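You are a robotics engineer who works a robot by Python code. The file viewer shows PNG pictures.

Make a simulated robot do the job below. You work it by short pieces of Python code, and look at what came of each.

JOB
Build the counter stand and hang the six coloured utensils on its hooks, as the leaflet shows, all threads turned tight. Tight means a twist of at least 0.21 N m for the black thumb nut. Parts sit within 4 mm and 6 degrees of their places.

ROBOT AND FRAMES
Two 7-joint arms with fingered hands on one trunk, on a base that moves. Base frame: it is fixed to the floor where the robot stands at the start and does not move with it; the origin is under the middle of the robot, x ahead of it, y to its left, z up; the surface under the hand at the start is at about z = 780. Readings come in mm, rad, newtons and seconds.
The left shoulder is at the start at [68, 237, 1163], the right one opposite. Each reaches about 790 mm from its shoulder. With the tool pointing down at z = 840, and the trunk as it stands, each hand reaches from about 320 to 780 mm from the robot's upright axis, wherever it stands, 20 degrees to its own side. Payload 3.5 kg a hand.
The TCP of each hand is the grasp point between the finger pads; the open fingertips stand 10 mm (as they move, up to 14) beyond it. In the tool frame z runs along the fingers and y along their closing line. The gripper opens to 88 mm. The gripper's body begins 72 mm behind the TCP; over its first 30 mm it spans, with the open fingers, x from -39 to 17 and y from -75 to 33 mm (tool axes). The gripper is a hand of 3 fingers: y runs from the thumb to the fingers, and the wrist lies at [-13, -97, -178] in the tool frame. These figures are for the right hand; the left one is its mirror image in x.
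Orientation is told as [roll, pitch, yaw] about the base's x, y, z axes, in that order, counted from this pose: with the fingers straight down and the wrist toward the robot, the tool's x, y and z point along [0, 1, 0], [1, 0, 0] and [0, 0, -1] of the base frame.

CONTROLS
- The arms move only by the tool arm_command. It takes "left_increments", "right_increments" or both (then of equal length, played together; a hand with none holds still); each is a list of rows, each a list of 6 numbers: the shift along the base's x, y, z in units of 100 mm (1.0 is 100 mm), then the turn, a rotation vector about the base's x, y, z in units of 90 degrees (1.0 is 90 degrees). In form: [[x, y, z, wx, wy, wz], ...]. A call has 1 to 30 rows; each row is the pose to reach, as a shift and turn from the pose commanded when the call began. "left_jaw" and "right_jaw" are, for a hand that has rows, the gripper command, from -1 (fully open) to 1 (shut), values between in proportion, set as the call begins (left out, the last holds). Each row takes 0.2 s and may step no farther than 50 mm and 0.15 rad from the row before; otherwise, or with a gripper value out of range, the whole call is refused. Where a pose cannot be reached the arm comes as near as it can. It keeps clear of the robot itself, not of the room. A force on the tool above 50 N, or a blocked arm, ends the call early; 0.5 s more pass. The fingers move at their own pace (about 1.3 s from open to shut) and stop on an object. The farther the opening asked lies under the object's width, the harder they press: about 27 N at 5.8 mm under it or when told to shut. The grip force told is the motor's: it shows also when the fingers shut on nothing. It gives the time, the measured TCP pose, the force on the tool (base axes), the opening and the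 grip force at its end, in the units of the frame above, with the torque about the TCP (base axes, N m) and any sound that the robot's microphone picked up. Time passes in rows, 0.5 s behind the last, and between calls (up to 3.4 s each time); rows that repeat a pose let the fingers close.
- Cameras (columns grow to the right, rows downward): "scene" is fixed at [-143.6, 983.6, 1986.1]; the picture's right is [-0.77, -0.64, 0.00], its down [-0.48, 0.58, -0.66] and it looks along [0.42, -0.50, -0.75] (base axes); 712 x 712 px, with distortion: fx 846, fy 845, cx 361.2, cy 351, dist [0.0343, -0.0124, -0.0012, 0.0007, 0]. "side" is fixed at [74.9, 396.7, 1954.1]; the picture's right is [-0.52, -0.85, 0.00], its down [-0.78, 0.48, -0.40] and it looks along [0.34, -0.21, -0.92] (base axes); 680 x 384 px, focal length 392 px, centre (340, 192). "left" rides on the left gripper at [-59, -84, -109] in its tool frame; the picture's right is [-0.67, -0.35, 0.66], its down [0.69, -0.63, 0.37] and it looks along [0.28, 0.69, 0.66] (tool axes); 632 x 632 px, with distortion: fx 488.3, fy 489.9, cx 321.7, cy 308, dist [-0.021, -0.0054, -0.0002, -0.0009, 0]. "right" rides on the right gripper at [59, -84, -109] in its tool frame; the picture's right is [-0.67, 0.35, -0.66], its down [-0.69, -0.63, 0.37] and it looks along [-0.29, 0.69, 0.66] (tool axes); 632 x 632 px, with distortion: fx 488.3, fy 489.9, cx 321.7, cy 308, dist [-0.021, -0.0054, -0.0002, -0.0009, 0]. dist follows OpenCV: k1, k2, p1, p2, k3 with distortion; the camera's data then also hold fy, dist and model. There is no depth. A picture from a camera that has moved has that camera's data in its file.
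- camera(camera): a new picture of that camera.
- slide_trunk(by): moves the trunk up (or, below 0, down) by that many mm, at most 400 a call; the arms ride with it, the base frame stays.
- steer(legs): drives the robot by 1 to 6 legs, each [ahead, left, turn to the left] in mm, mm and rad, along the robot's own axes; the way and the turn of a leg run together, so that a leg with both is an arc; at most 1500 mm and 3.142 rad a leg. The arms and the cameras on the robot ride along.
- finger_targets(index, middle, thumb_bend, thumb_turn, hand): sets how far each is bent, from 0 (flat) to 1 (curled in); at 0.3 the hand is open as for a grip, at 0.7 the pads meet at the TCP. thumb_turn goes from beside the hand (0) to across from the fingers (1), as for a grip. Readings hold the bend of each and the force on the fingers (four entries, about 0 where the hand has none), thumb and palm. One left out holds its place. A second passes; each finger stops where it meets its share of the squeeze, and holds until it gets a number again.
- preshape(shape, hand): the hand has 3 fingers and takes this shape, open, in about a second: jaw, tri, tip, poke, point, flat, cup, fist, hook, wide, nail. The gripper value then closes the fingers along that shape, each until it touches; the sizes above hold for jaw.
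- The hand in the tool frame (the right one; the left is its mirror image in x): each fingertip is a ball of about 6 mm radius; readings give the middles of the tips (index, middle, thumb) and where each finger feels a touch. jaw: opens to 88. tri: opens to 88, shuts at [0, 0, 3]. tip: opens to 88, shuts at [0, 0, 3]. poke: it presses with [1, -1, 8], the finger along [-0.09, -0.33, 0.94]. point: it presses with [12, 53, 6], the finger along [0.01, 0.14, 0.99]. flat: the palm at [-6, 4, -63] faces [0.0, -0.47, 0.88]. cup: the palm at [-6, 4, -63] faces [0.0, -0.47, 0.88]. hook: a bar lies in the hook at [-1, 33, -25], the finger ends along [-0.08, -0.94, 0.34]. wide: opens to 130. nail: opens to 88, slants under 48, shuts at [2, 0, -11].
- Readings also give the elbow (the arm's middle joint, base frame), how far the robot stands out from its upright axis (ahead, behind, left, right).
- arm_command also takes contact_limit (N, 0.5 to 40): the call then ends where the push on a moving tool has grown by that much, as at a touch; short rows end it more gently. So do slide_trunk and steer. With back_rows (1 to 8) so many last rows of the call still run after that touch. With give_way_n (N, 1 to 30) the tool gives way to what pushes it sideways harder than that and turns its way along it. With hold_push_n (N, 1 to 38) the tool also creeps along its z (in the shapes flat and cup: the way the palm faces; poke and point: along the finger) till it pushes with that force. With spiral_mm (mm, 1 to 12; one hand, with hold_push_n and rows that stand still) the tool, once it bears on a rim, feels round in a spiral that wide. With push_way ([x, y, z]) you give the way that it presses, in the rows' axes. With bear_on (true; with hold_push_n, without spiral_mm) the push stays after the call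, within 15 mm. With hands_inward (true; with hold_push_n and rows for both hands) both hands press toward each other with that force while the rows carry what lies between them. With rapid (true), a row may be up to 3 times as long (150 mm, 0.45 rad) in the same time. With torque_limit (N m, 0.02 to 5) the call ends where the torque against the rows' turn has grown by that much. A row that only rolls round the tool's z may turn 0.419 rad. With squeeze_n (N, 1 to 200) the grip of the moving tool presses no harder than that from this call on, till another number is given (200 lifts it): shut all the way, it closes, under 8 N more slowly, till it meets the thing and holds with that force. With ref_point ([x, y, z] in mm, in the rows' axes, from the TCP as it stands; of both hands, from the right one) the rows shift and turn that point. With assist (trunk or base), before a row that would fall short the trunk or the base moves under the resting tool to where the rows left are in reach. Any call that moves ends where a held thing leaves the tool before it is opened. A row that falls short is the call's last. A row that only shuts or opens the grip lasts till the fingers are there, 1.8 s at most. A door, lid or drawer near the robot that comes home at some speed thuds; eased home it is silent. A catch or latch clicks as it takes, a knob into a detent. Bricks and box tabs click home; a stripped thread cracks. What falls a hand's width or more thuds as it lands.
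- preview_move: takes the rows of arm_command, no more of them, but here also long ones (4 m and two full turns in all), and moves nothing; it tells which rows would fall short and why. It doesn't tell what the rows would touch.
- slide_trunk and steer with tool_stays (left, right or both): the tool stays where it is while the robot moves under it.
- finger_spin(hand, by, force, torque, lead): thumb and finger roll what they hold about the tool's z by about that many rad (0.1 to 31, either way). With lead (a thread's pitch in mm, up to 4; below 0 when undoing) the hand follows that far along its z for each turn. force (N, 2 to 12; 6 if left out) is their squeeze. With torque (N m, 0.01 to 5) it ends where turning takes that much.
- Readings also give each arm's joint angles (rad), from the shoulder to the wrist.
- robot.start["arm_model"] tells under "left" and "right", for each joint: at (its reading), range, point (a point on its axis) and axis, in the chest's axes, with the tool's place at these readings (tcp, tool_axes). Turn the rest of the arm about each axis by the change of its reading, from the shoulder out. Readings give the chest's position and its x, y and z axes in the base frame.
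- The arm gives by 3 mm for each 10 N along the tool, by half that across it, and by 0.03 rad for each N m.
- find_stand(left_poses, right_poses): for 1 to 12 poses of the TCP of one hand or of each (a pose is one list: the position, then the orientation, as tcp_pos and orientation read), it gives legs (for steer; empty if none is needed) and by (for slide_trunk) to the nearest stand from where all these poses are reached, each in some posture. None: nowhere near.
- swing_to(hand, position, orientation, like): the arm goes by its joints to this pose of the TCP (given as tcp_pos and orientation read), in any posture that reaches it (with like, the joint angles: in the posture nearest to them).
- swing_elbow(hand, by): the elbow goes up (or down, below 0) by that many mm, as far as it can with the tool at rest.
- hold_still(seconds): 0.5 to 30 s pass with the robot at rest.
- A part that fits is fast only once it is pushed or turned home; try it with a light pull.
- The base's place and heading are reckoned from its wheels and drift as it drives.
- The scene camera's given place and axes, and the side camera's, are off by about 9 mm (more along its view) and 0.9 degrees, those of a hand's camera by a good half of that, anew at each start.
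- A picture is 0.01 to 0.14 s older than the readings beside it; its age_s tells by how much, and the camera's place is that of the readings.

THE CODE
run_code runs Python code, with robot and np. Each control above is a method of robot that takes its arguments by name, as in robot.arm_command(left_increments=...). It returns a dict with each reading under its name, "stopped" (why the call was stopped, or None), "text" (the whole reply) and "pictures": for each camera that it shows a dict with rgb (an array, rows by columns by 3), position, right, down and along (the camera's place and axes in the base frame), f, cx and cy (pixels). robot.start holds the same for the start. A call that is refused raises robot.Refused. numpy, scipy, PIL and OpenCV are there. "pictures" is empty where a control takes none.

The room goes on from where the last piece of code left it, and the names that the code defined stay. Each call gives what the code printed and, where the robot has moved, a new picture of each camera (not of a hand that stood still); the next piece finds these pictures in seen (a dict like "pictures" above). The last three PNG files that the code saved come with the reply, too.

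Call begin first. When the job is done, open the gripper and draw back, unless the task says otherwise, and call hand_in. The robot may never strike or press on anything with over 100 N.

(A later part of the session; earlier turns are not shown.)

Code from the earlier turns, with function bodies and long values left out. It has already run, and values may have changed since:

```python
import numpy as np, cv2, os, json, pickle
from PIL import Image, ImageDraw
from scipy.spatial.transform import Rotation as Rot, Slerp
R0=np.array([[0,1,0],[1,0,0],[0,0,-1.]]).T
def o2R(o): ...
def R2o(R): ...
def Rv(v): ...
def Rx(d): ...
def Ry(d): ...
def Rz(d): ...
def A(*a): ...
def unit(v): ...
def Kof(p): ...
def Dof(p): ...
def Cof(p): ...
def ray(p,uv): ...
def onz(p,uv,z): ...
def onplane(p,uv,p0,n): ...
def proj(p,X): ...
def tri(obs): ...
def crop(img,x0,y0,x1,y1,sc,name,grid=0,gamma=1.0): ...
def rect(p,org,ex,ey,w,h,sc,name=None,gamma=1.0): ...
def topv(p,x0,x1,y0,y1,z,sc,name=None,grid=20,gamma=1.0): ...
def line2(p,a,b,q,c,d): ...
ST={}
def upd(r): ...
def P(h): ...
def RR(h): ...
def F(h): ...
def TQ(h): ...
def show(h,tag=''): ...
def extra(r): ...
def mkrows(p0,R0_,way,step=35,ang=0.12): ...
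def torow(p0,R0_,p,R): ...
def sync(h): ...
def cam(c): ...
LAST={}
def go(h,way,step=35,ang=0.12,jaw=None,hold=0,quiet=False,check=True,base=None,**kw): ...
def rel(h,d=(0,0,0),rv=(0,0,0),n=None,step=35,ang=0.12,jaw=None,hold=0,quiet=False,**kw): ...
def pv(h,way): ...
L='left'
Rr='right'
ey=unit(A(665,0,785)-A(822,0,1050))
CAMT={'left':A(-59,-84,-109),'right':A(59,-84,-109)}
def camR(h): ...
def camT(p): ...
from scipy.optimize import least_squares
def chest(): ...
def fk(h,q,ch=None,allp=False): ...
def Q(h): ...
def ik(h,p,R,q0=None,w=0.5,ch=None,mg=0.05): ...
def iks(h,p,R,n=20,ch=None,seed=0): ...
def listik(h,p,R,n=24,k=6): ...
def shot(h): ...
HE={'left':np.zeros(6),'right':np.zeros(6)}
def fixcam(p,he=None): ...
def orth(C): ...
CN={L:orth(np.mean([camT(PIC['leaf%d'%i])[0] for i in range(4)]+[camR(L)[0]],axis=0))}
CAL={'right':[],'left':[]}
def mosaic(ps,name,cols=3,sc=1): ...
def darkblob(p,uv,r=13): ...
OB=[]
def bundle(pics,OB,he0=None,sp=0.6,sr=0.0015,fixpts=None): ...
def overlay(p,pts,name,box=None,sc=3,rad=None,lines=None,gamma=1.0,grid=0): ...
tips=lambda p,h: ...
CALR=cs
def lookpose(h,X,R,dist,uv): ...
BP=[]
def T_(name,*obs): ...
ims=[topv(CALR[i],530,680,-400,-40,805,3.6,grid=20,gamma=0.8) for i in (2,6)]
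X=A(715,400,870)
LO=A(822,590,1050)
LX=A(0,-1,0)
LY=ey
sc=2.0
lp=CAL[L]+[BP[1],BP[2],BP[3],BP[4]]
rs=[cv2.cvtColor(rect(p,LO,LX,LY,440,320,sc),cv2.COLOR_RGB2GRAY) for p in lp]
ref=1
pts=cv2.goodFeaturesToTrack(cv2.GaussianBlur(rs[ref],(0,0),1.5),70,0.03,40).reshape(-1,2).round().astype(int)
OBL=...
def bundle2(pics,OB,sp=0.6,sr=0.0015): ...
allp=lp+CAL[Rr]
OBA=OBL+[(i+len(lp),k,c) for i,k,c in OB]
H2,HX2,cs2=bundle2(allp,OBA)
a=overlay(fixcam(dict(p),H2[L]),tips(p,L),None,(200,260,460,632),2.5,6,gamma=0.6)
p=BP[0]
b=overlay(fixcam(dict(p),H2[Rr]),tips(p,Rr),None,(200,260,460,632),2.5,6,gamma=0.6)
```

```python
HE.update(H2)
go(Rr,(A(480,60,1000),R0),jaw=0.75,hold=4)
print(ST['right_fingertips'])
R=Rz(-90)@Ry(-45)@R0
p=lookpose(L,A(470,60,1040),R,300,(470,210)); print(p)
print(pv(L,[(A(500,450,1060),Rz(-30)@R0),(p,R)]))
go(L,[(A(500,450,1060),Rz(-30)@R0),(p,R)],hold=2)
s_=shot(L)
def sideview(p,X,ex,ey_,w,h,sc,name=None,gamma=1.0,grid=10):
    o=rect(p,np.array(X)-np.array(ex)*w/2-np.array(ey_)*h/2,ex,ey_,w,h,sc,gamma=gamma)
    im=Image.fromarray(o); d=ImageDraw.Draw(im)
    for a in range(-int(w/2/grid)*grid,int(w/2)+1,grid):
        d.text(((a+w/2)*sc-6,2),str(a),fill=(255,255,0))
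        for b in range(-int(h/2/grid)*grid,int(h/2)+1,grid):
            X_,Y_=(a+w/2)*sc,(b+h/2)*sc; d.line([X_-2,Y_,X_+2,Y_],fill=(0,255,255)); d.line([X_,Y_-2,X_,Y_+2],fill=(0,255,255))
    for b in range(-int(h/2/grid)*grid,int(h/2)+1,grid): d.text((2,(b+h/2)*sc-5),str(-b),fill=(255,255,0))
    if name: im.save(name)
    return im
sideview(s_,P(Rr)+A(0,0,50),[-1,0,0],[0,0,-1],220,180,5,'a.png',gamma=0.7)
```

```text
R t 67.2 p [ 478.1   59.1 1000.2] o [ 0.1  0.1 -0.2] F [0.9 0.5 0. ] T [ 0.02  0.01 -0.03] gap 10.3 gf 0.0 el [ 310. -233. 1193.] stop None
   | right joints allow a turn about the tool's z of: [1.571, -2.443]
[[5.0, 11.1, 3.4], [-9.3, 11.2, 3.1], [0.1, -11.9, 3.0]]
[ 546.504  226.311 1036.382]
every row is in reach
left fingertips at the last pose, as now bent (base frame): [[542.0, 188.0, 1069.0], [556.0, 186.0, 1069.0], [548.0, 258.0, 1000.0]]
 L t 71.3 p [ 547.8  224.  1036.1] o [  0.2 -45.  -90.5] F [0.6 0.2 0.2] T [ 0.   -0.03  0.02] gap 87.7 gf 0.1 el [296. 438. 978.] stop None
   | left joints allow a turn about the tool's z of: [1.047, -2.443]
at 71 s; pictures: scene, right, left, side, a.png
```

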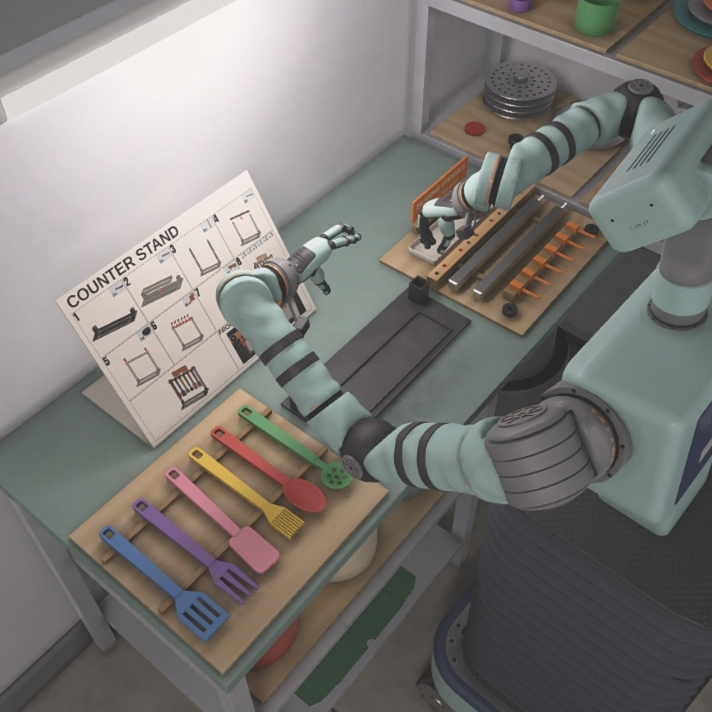

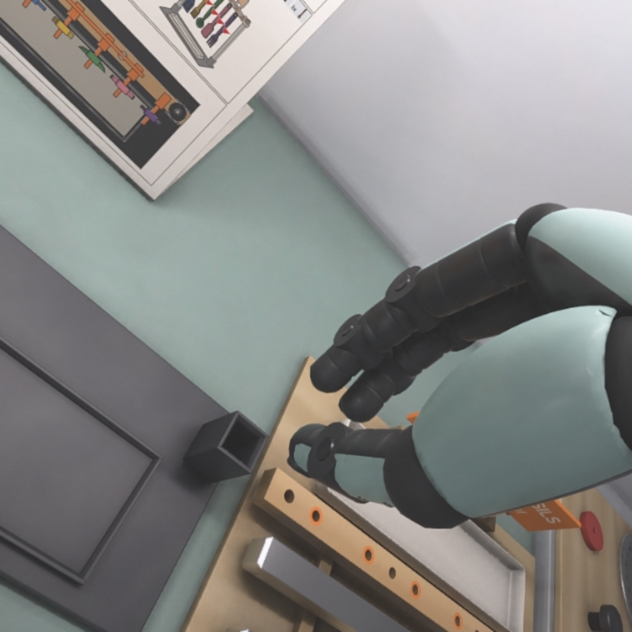

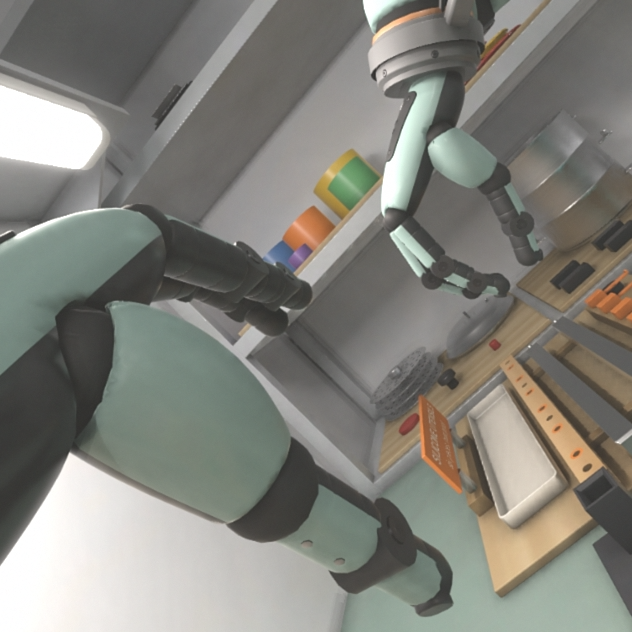

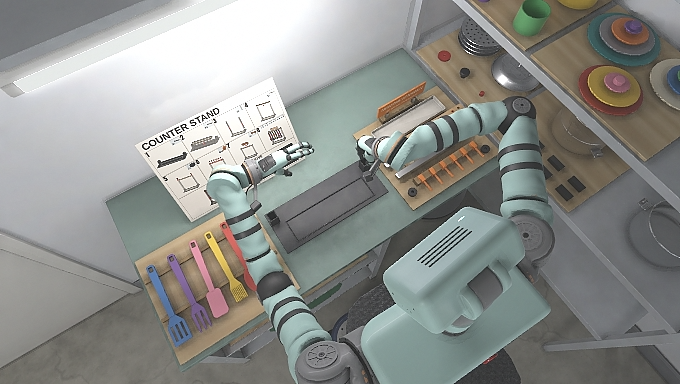

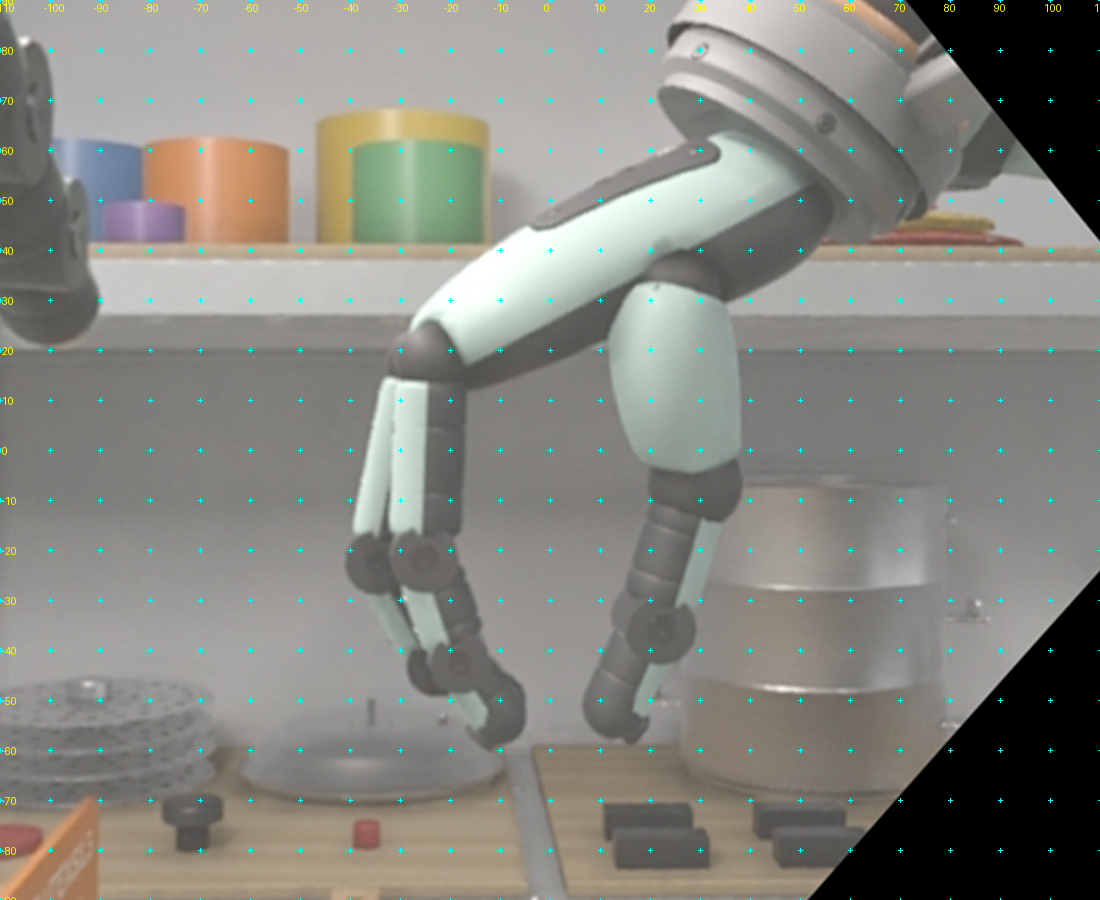

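```python
R=Rz(-80)@Ry(-15)@R0
p=lookpose(L,A(600,-90,810),R,370,(470,300)); print(p)
go(L,(p,R))
go(Rr,[(A(560,-60,960),Rz(2.5)@R0),(A(610,-105,900),None),(A(610,-105,825),None)],jaw=0.97,hold=1)
r=rel(Rr,(0,0,-35),n=14,contact_limit=2.5)
print(ST['right_fingertips'],ST['right_finger forces'])
```

```text
[605.059  90.696 965.16 ]
 L t 72.9 p [606.3  90.6 965.1] o [ -0.1 -15.  -79.9] F [0.3 0.3 0.5] T [-0.04  0.02  0.  ] gap 87.7 gf 0.1 el [ 345.  369. 1068.] stop None
   | left joints allow a turn about the tool's z of: [0.175, -2.269]
 R t 76.3 p [ 613.1 -106.1  826.5] o [ 0.  -0.3  2.1] F [-0.5  1.2  0.5] T [-0.01 -0.01  0.02] gap 0.0 gf 26.9 el [ 274. -258. 1090.] stop None
   | right joints allow a turn about the tool's z of: [1.745, -0.349]
 R t 79.2 p [ 612.5 -103.4  801.8] o [ 0.  -0.2  2.1] F [-0.4 -0.1  1.1] T [-0.02 -0.02 -0.03] gap 0.0 gf 27.3 el [ 272. -248. 1076.] stop stopped in row 12 (right hand): the force on the tool changed by as much as was asked; the commanded pose now lies on the row's line, as far along as the tool got
   | right joints allow a turn about the tool's z of: [1.571, -0.175] / stopped in row 12 (right hand): the force on the tool changed by as much as was asked; the commanded pose now lies on the row's line, as far along as the tool got
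[[4.3, -2.0, 2.0], [-11.0, 1.3, 2.1], [-1.7, 3.1, 0.2]] [0.0, 0.1, 0.0, 0.0, 0.0, 0.0]
at 79 s; pictures: scene, right, left, side
```

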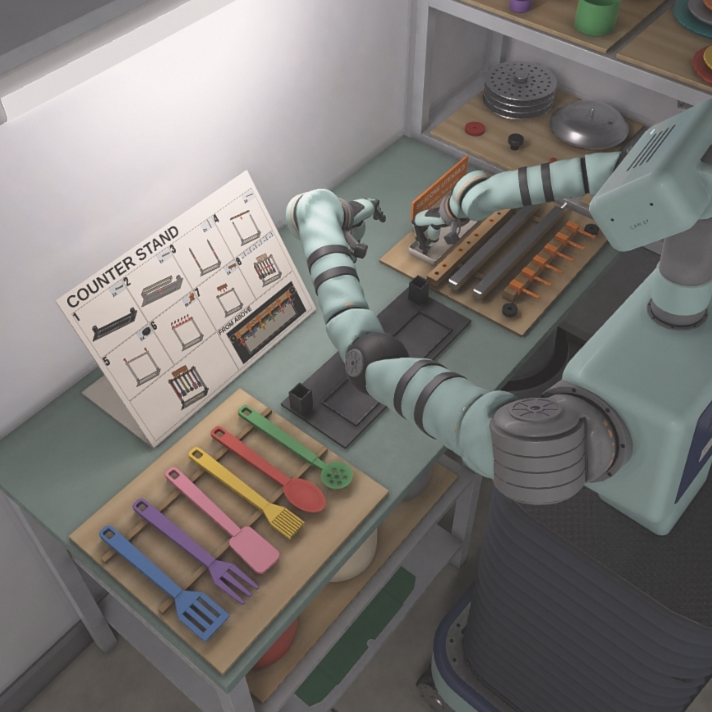

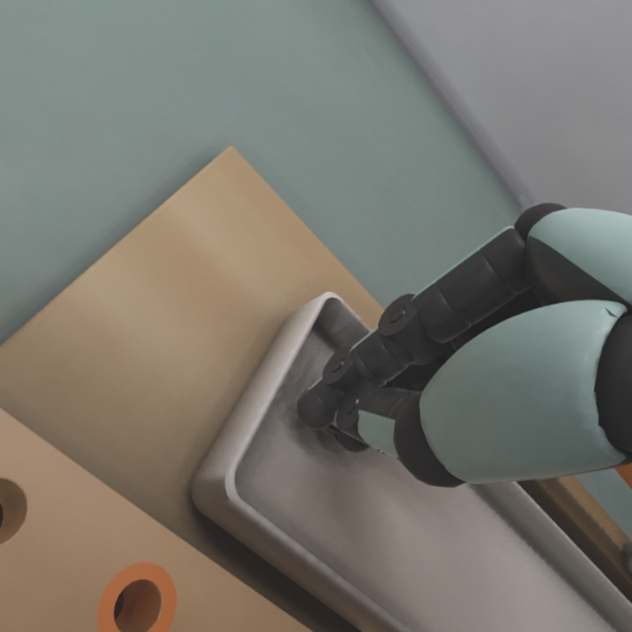

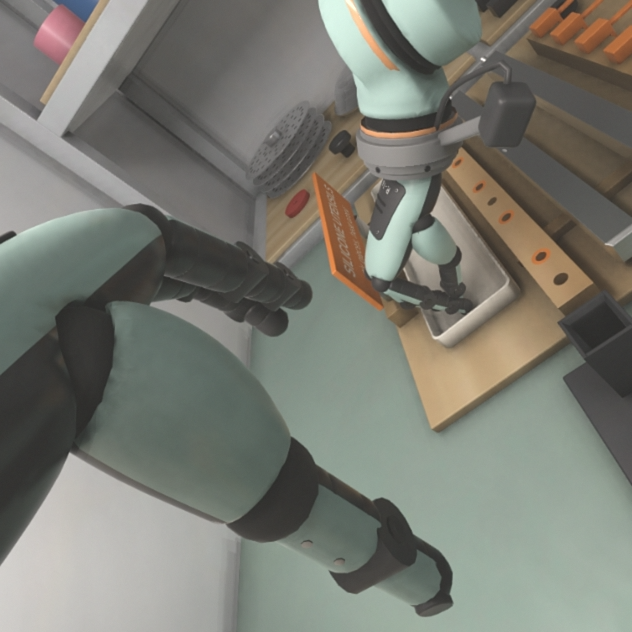

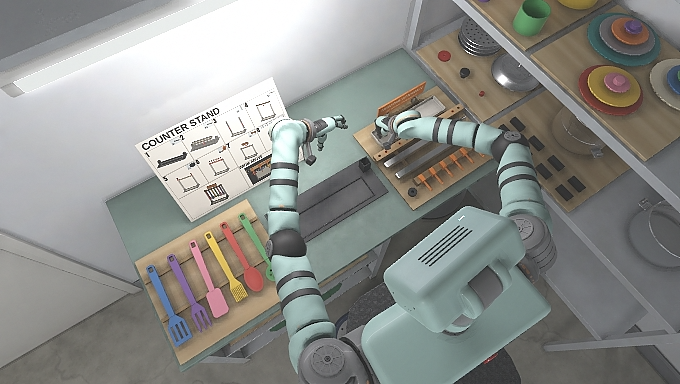

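```python
lib6=r'''
EST={}
def meas(h,r=None):
    p=P(h); R=RR(h)
    if r is not None and h in r.get('pictures',{}):
        c=r['pictures'][h]; Rc=orth(Cof(c)@CN[h].T)
        R=Rv(Rot.from_matrix(Rc@R.T).as_rotvec()/2)@R
        p=(p+c['position']-R@CAMT[h])/2
    return p,R
def sync(h,r=None): EST[h]=meas(h,r)
def track(h,p,R,r,kw):
    pm,Rm=meas(h,r)
    soft=any(k in kw for k in('hold_push_n','give_way_n'))
    if r['stopped'] or soft or np.linalg.norm(pm-p)>4.5 or np.linalg.norm(Rot.from_matrix(Rm@R.T).as_rotvec())>0.03:
        EST[h]=(pm,Rm); return
    w=0.25 if np.linalg.norm(F(h))<2.5 else 0.0
    EST[h]=(p+(pm-p)*w, Rv(Rot.from_matrix(Rm@R.T).as_rotvec()*w)@R)
def extra(r):
    keys=('time_s','left_','right_','trunk travel','robot x','stands out','chest ','left joints allow','right joints allow','stopped')
    t=[l for l in r['text'].split('\n') if not l.startswith(keys)]
    if t: print('   |',' / '.join(t))
def show(h,tag=''):
    s=ST.get('stopped')
    print(tag,h[0].upper(),'t',ST['time_s'],'p',P(h).round(1),'est',EST[h][0].round(1),'o',np.degrees(ST[h+'_orientation']).round(1),'F',F(h),'T',TQ(h),'gap',ST[h+'_finger_gap'],'gf',ST[h+'_grip_force'],'el',np.round(ST[h+'_elbow']),('STOP: '+s[:150]) if s else '')
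def go(h,way,step=35,ang=0.12,jaw=None,hold=0,quiet=False,check=True,**kw):
    if isinstance(way,tuple): way=[way]
    p0,R0_=EST[h]
    w=[];Rc=R0_
    for p,R in way:
        Rc=Rc if R is None else R
        w.append((np.array(p,float),Rc))
    rows=mkrows(p0,R0_,w,step,ang)
    rows+= [rows[-1]]*hold
    if check:
        idx=sorted(set(list(np.linspace(0,len(rows)-1,min(30,len(rows))).round().astype(int))))
        pv_=robot.preview_move(**{h+'_increments':[torow(p0,R0_,*rows[i]) for i in idx]})
        if not pv_['text'].startswith('every row is in reach'):
            print('PREVIEW:',pv_['text']); raise RuntimeError('not in reach')
    while rows:
        ch,rows=rows[:30],rows[30:]
        a={h+'_increments':[torow(p0,R0_,p,R) for p,R in ch]}
        if jaw is not None: a[h+'_jaw']=jaw
        r=upd(robot.arm_command(**a,**kw)); LAST.update(r['pictures'])
        p0,R0_=ch[-1]
        if r['stopped']: break
    track(h,p0,R0_,r,kw)
    if not quiet or r['stopped']: show(h); extra(r)
    if r['stopped'] and not any(k in kw for k in('contact_limit','torque_limit','hold_push_n')): raise RuntimeError('stopped: '+r['stopped'])
    return r
def rel(h,d=(0,0,0),rv=(0,0,0),n=None,step=35,ang=0.12,jaw=None,hold=0,quiet=False,**kw):
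    d=np.array(d,float); rv=np.radians(np.array(rv,float))
    if n is None: n=max(1,int(np.ceil(max(np.linalg.norm(d)/step,np.linalg.norm(rv)/ang)-1e-9)))
    rows=[list(d*i/n/100)+list(rv*i/n/(np.pi/2)) for i in range(1,n+1)]
    rows+=[rows[-1]]*hold
    a={h+'_increments':rows}
    if jaw is not None: a[h+'_jaw']=jaw
    r=upd(robot.arm_command(**a,**kw)); LAST.update(r['pictures'])
    p0,R0_=EST[h]; rp=np.array(kw.get('ref_point',(0,0,0)),float)
    track(h,p0+d+rp-Rv(rv)@rp,Rv(rv)@R0_,r,kw)
    if not quiet or r['stopped']: show(h); extra(r)
    return r
def pv(h,way):
    if isinstance(way,tuple): way=[way]
    p0,R0_=EST[h]; w=[];Rc=R0_
    for p,R in way:
        Rc=Rc if R is None else R; w.append((np.array(p,float),Rc))
    rows=mkrows(p0,R0_,w,50,0.15)
    idx=sorted(set(list(np.linspace(0,len(rows)-1,min(30,len(rows))).round().astype(int))))
    return robot.preview_move(**{h+'_increments':[torow(p0,R0_,*rows[i]) for i in idx]})['text']
def shot(h):
    p=cam(h); p['R']=RR(h); p['hand']=h; p['q']=Q(h); p['chest']=chest(); p['read']=P(h)
    pm,Rm=meas(h,{'pictures':{h:p}})
    if np.linalg.norm(F(h))<2.5 and np.linalg.norm(EST[h][0]-pm)<3:
        pm=(pm+EST[h][0])/2
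    p['Rm']=Rm; p['tcp']=pm; p['tips']=np.array(ST[h+'_fingertips'])
    return fixcam(p)
def jawfor(gap): return float(np.clip(0.75-(gap-10.3)*1.75/77.4,-1,1))
def still(h,s=1.0):
    r=upd(robot.hold_still(seconds=s)); show(h,'still'); return r
def tipsinfo(h): print('   tips',ST[h+'_fingertips'],'ff',ST[h+'_finger forces'],'bend',ST[h+'_bend'])
'''
open('lib6.py','w').write(lib6); exec(lib6)
sync(L); sync(Rr,r)
R=Rz(-80)@Ry(-15)@R0
go(L,(A(560,260,1010),R))
rel(Rr,(0,0,2),jaw=0.85,hold=2)
d=Rz(2.5)@A(0,152,0)
r=rel(Rr,d,n=20,contact_limit=6)
tipsinfo(Rr)
```

```text
L t 81.0 p [ 559.7  261.8 1011.2] est [ 559.9  260.4 1010.3] o [  0.  -15.  -79.9] F [-0.5 -1.2 -0.8] T [-0.02 -0.02  0.03] gap 87.7 gf 0.0 el [ 316.  515. 1031.] 
 R t 82.3 p [ 611.3 -103.6  804.1] est [ 612.2 -103.4  803.9] o [ 0.1 -0.1  2.6] F [ 0.3 -0.5  0.8] T [0.04 0.02 0.02] gap 5.0 gf 0.0 el [ 272. -251. 1077.] 
 R t 88.9 p [605.7  48.1 803.8] est [605.6  48.3 803.9] o [ 0.1 -0.1  2.6] F [ 0.   1.1 -0.2] T [0.   0.02 0.01] gap 6.5 gf 0.1 el [ 315. -174. 1053.] 
   tips [[4.9, 8.1, 2.7], [-9.3, 8.9, 2.6], [-0.1, -9.9, 2.6]] ff [0.1, 0.0, 0.1, 0.0, 0.0, 0.0] bend [0.67, 0.67, 0.67, 1.0]
at 89 s; pictures: scene, right, left, side
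```

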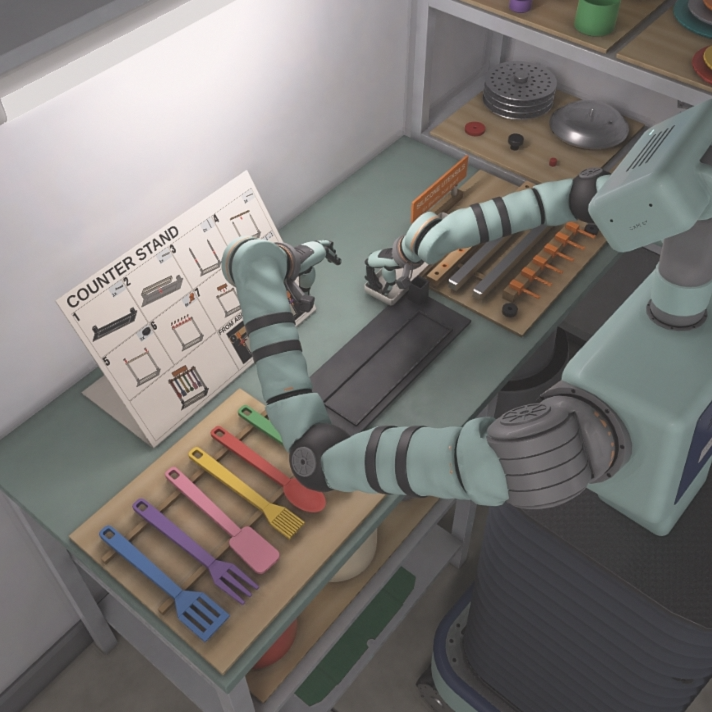

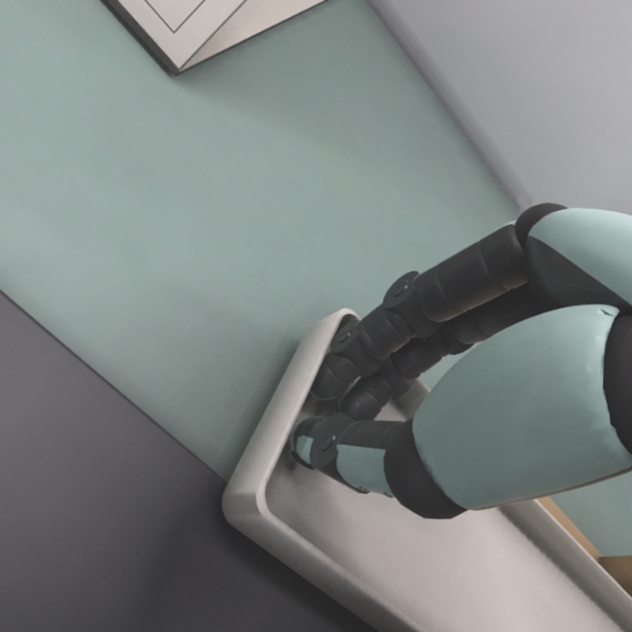

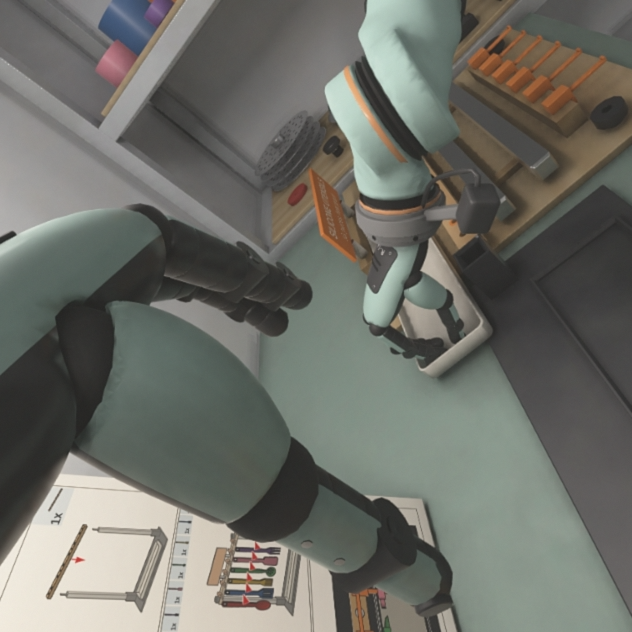

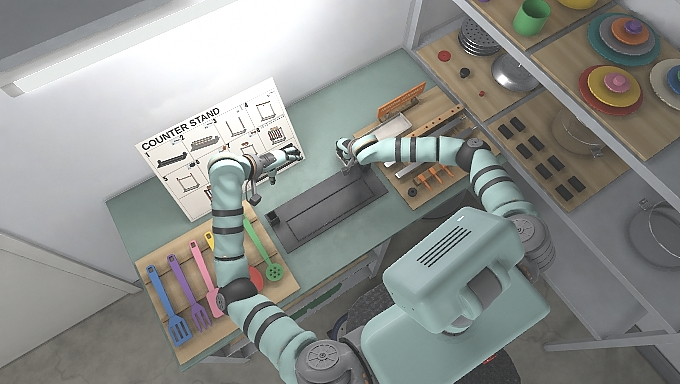

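```python
rel(Rr,(0,-5,0),quiet=True); rel(Rr,(0,0,70),quiet=True)
R=Rz(35)@Ry(20)@R0
p=lookpose(Rr,A(608,-70,805),R,300,(200,290)); print(p)
go(Rr,(p,R),jaw=-1,hold=2); t1=shot(Rr); t2=shot(L)
topv(t1,520,690,-250,80,805,4,'a.png',grid=20,gamma=0.8)
```

```text
[ 584.181 -126.337  969.63 ]
 R t 92.1 p [ 586.3 -127.2  968.9] est [ 584.7 -126.6  969.4] o [ 0.5 19.4 35.4] F [-0.5 -0.2  0. ] T [-0.01  0.   -0.03] gap 80.0 gf 0.2 el [ 295. -251. 1156.]
at 92 s; pictures: scene, right, side, a.png
```

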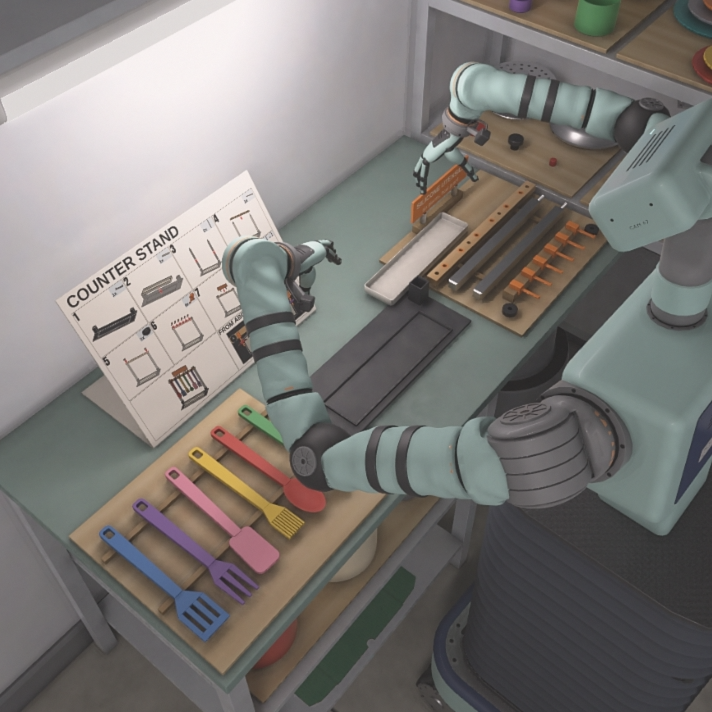

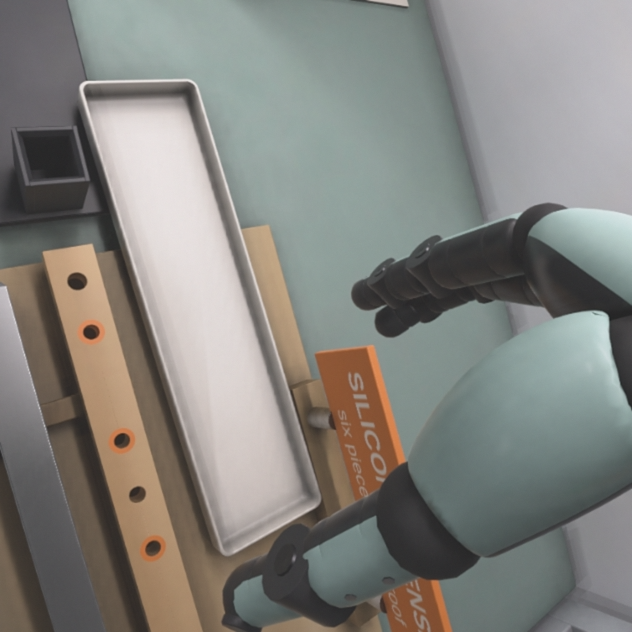

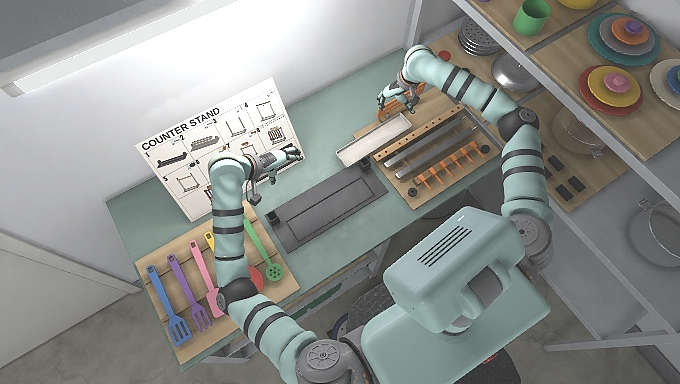

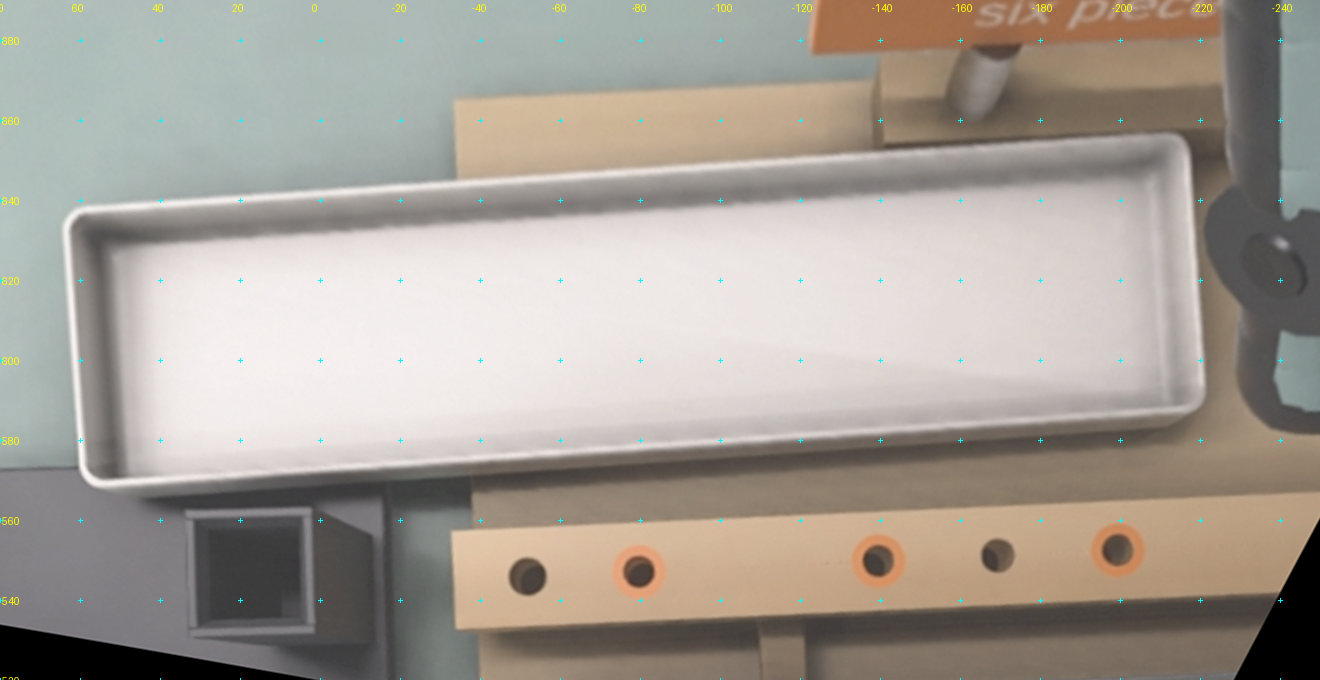

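```python
R=Rz(3.9)@R0
go(Rr,[(A(613.3,-78,900),R),(A(613.3,-78,825),R)],jaw=jawfor(78),hold=2); tipsinfo(Rr)
r=go(Rr,(A(613.3,-78,802.5),R),step=3,contact_limit=3)
if not r['stopped']:
    rel(Rr,jaw=1,hold=4,squeeze_n=16); tipsinfo(Rr)
```

```text
R t 96.4 p [613.8 -78.7 822.7] est [613.4 -78.2 824.4] o [0.  0.2 3.8] F [-1.3 -0.4  0.8] T [-0.02  0.01  0.  ] gap 78.8 gf 0.2 el [ 278. -244. 1077.] 
   tips [[4.7, 44.9, 2.9], [-8.8, 45.4, 2.6], [-0.2, -46.2, 3.4]] ff [0.1, 0.0, 0.0, 0.0, 0.0, 0.0] bend [0.34, 0.34, 0.32, 0.97]
 R t 98.5 p [613.9 -78.4 804. ] est [613.4 -78.1 802.9] o [-0.1  0.1  3.8] F [0.3 0.1 0.3] T [-0.01  0.01  0.03] gap 78.8 gf 0.0 el [ 276. -238. 1062.] 
 R t 100.5 p [613.9 -78.5 803.8] est [613.6 -78.2 803.1] o [0.  0.1 3.8] F [ 0.4 -0.3  0.6] T [-0.01 -0.02  0.05] gap 67.7 gf 16.0 el [ 276. -238. 1062.] 
   tips [[4.4, 37.2, 3.7], [-9.2, 37.3, 3.6], [0.3, -39.8, 2.8]] ff [9.6, 4.7, 0.0, 0.1, 14.3, 0.0] bend [0.41, 0.41, 0.38, 0.99]
at 101 s; pictures: scene, right, side
```

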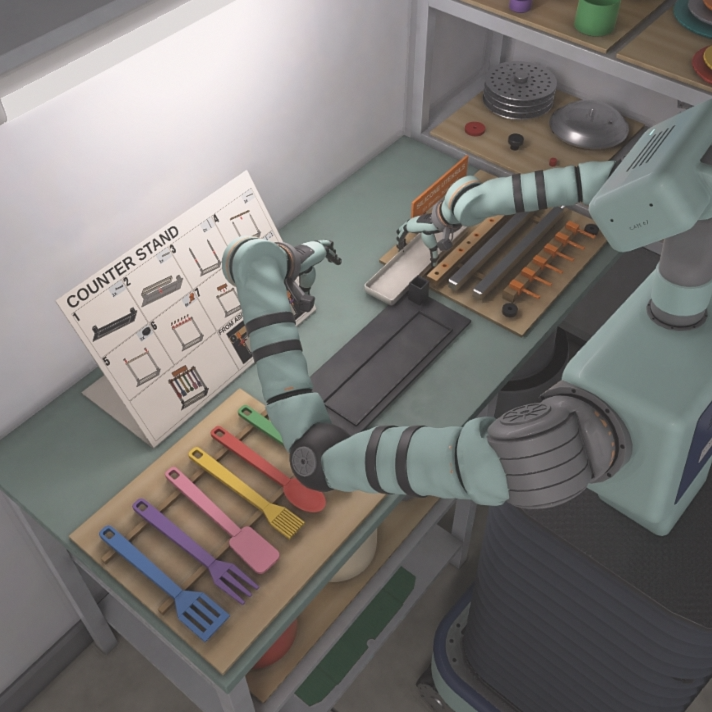

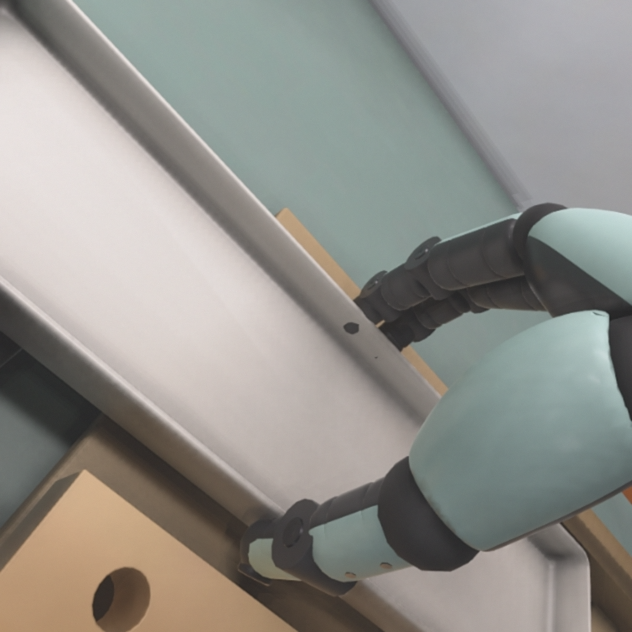

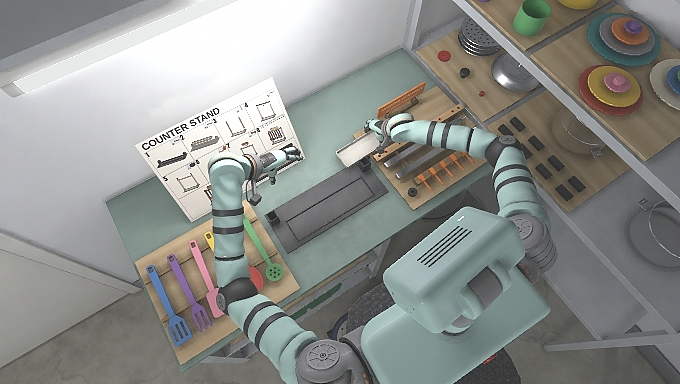

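```python
R=Rz(-80)@Ry(0)@R0
p=lookpose(L,A(477,300,800),R,300,(470,330)); print(p)
go(L,(p,R),quiet=True)
rel(Rr,(-2,0,20),n=4); rel(Rr,(-3,0,55),n=5); still(Rr); tipsinfo(Rr)
R=Rz(1.7)@R0
go(Rr,[(A(520,175,878),R),(A(478.5,175.6,870),R),(A(478.5,175.6,825),R)],step=20,hold=2)
t1=shot(Rr); t2=shot(L)
```

```text
[490.896 383.587 944.561]
 R t 103.7 p [611.2 -76.6 824.1] est [611.5 -77.8 823.4] o [0.  0.1 3.8] F [-1.1  0.   0.2] T [-0.01 -0.03 -0.02] gap 67.7 gf 16.2 el [ 277. -245. 1077.] 
 R t 105.1 p [606.6 -77.  878.3] est [608.  -77.6 878.3] o [-0.1  0.1  3.8] F [-0.4  1.1 -0.5] T [-0.01 -0.01 -0.01] gap 67.7 gf 16.2 el [ 276. -261. 1108.] 
still R t 106.1 p [606.7 -76.8 878.3] est [608.  -77.6 878.3] o [-0.1  0.1  3.8] F [-0.3 -0.1 -0.4] T [ 0.   -0.01 -0.03] gap 67.8 gf 15.3 el [ 276. -261. 1108.] 
   tips [[4.4, 37.2, 3.7], [-10.1, 37.6, 4.4], [0.3, -39.8, 2.8]] ff [9.7, 4.9, 0.0, 0.1, 14.6, 0.1] bend [0.41, 0.41, 0.38, 0.99]
 R t 111.2 p [479.6 175.4 822.7] est [478.8 175.6 824.4] o [-0.1 -0.3  1.6] F [ 0.1 -0.4 -0.3] T [-0.01  0.01  0.01] gap 67.9 gf 15.8 el [ 322. -123. 1031.]
at 111 s; pictures: scene, right, left, side
```

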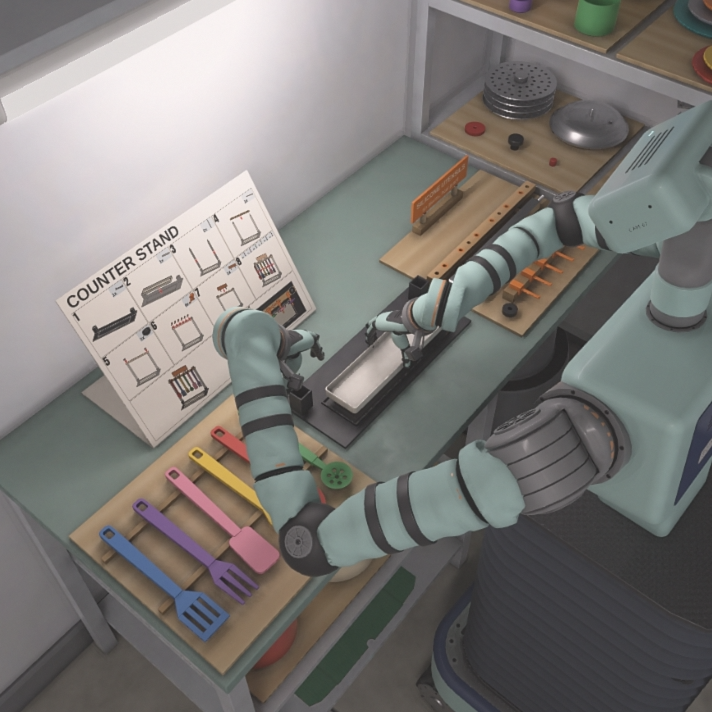

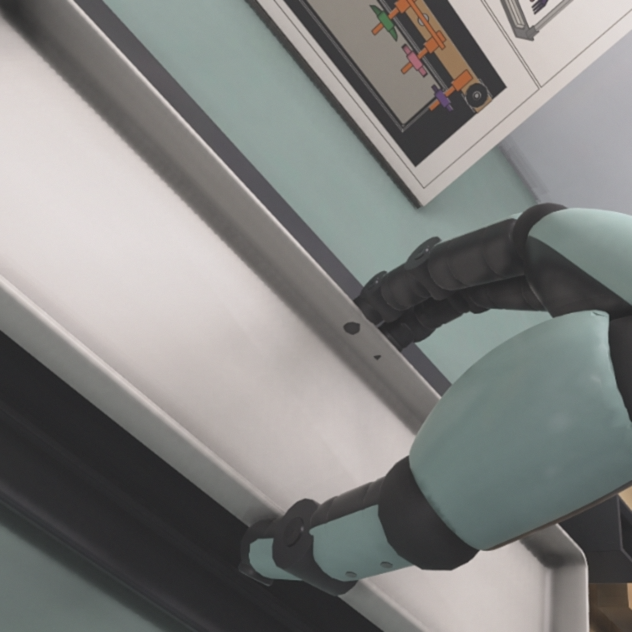

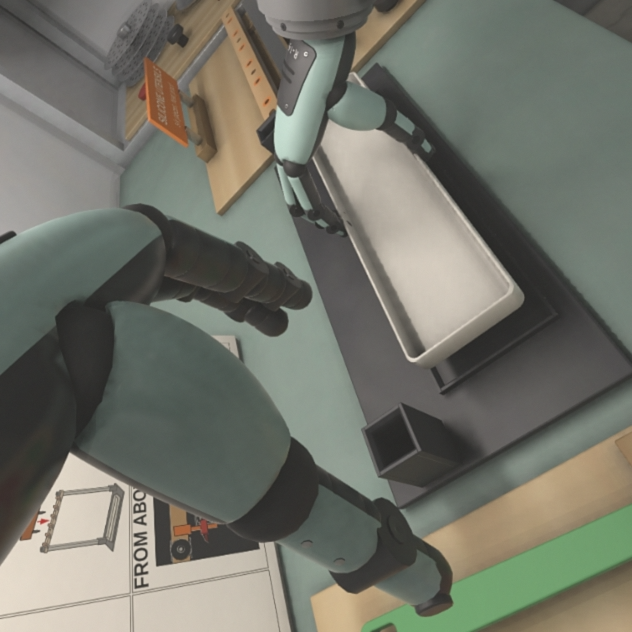

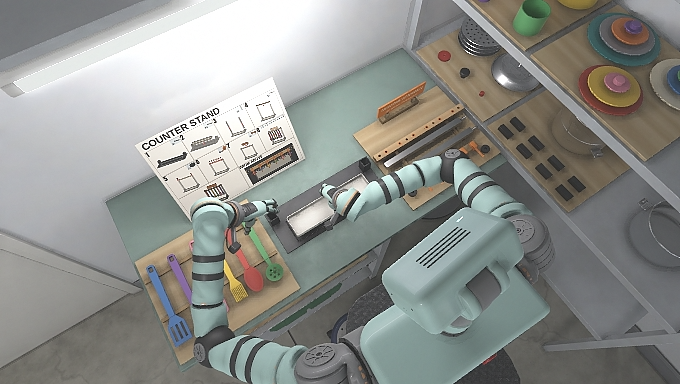

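```python
r=go(Rr,(A(478.5,175.6,810),R),step=3,contact_limit=3)
t2=shot(L)
def rectpts(c,yaw,a,b,z): 
    return [A(c[0],c[1],z)+Rz(yaw)@A(sx*a/2,sy*b/2,0) for sx,sy in((1,1),(1,-1),(-1,-1),(-1,1),(1,1))]
overlay(t2,[],'a.png',(280,40,632,500),2.6,lines=[rectpts((477.5,175.3),1.7,76,286,792),rectpts((477.5,175.3),1.7,70,282,812),rectpts((533.3,348.5),1.7,28,28,835)],gamma=0.7)
```

```text
R t 112.7 p [478.1 175.9 811.3] est [478.4 175.7 810.3] o [-0.1 -0.2  1.7] F [-0.5 -0.1 -0.9] T [0.02 0.01 0.02] gap 67.9 gf 16.2 el [ 318. -118. 1024.]
at 113 s; pictures: scene, right, side, a.png
```

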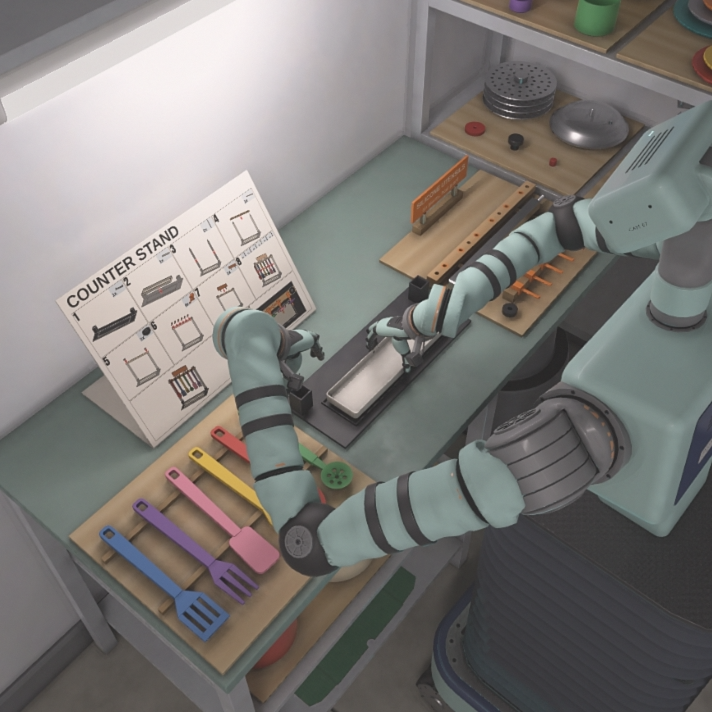

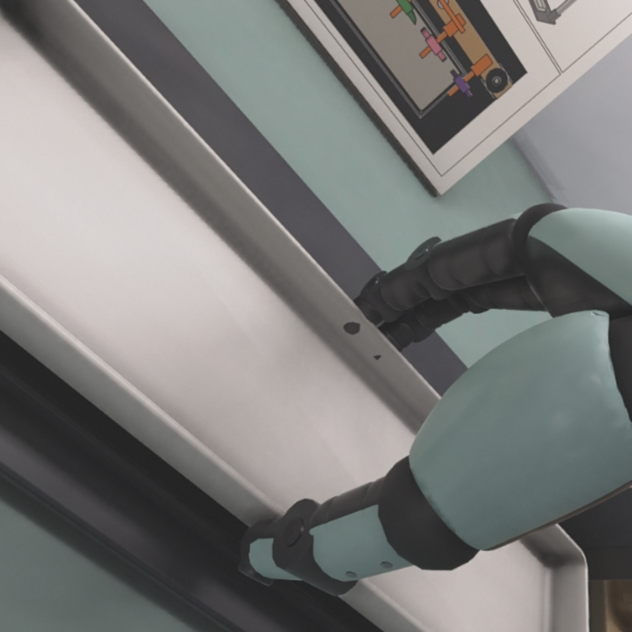

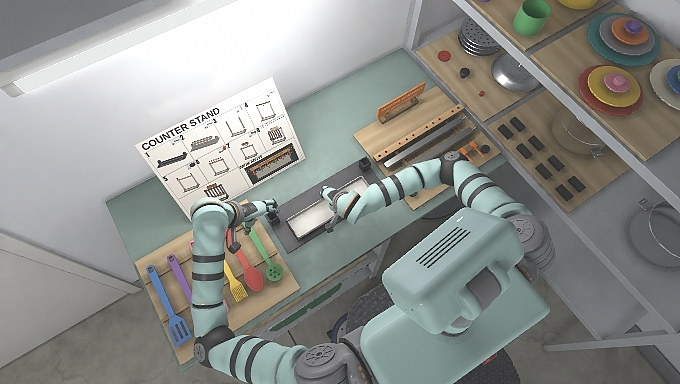

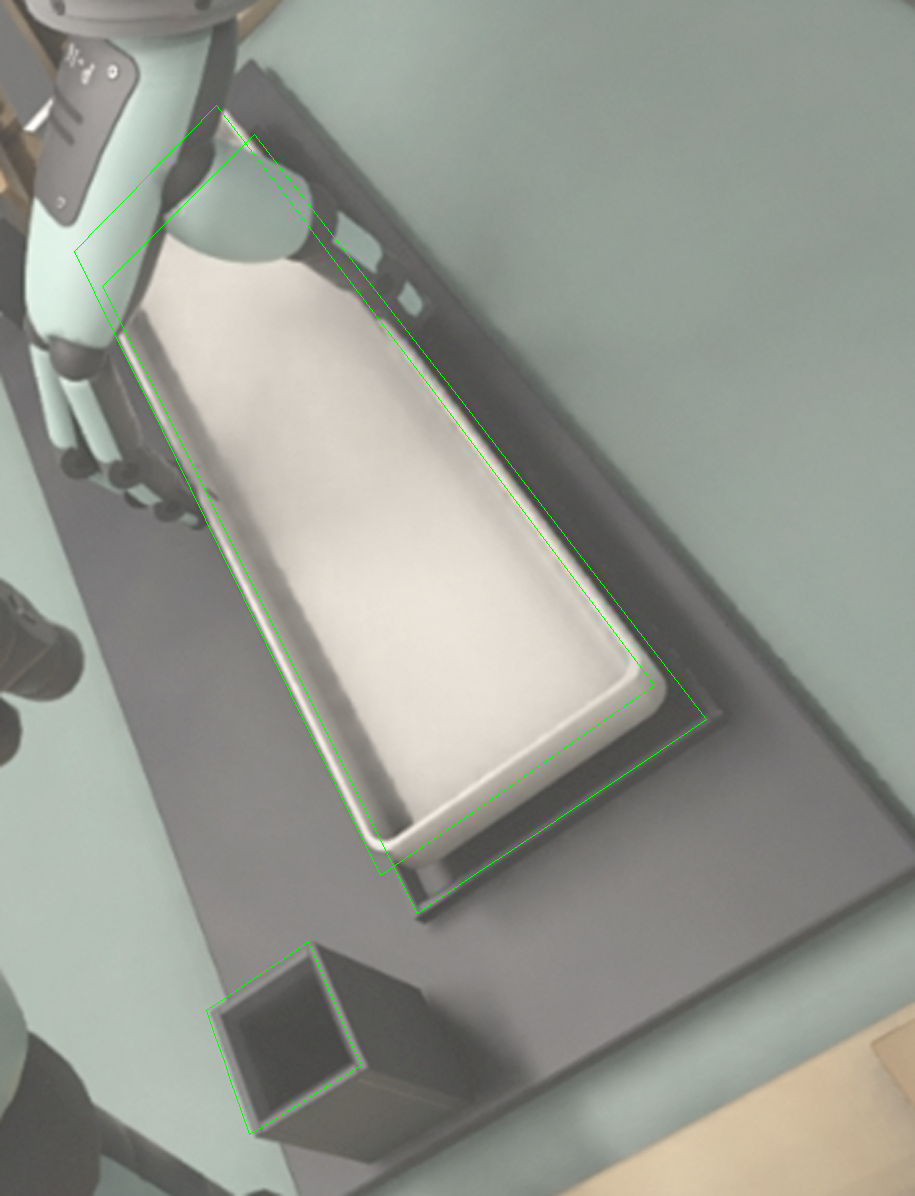

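```python
rel(Rr,rv=(-1.5,0,0),quiet=True)
r=rel(Rr,(0,0,-13),n=10,contact_limit=3)
t2=shot(L)
overlay(t2,[],'a.png',(280,40,632,500),2.2,lines=[rectpts((477.5,175.3),1.7,76,286,792),rectpts((477.5,175.3),1.7,70,282,804)],gamma=0.7)
```

```text
R t 115.4 p [478.4 176.1 804.1] est [478.4 176.1 804.1] o [-1.5 -0.1  1.7] F [ 0.   0.1 -1.2] T [ 0.04 -0.01  0.  ] gap 67.9 gf 16.0 el [ 319. -115. 1021.] STOP: stopped in row 8 (right hand): the force on the tool changed by as much as was asked; the commanded pose now lies on the row's line, as far along as t
at 115 s; pictures: scene, right, side, a.png
```

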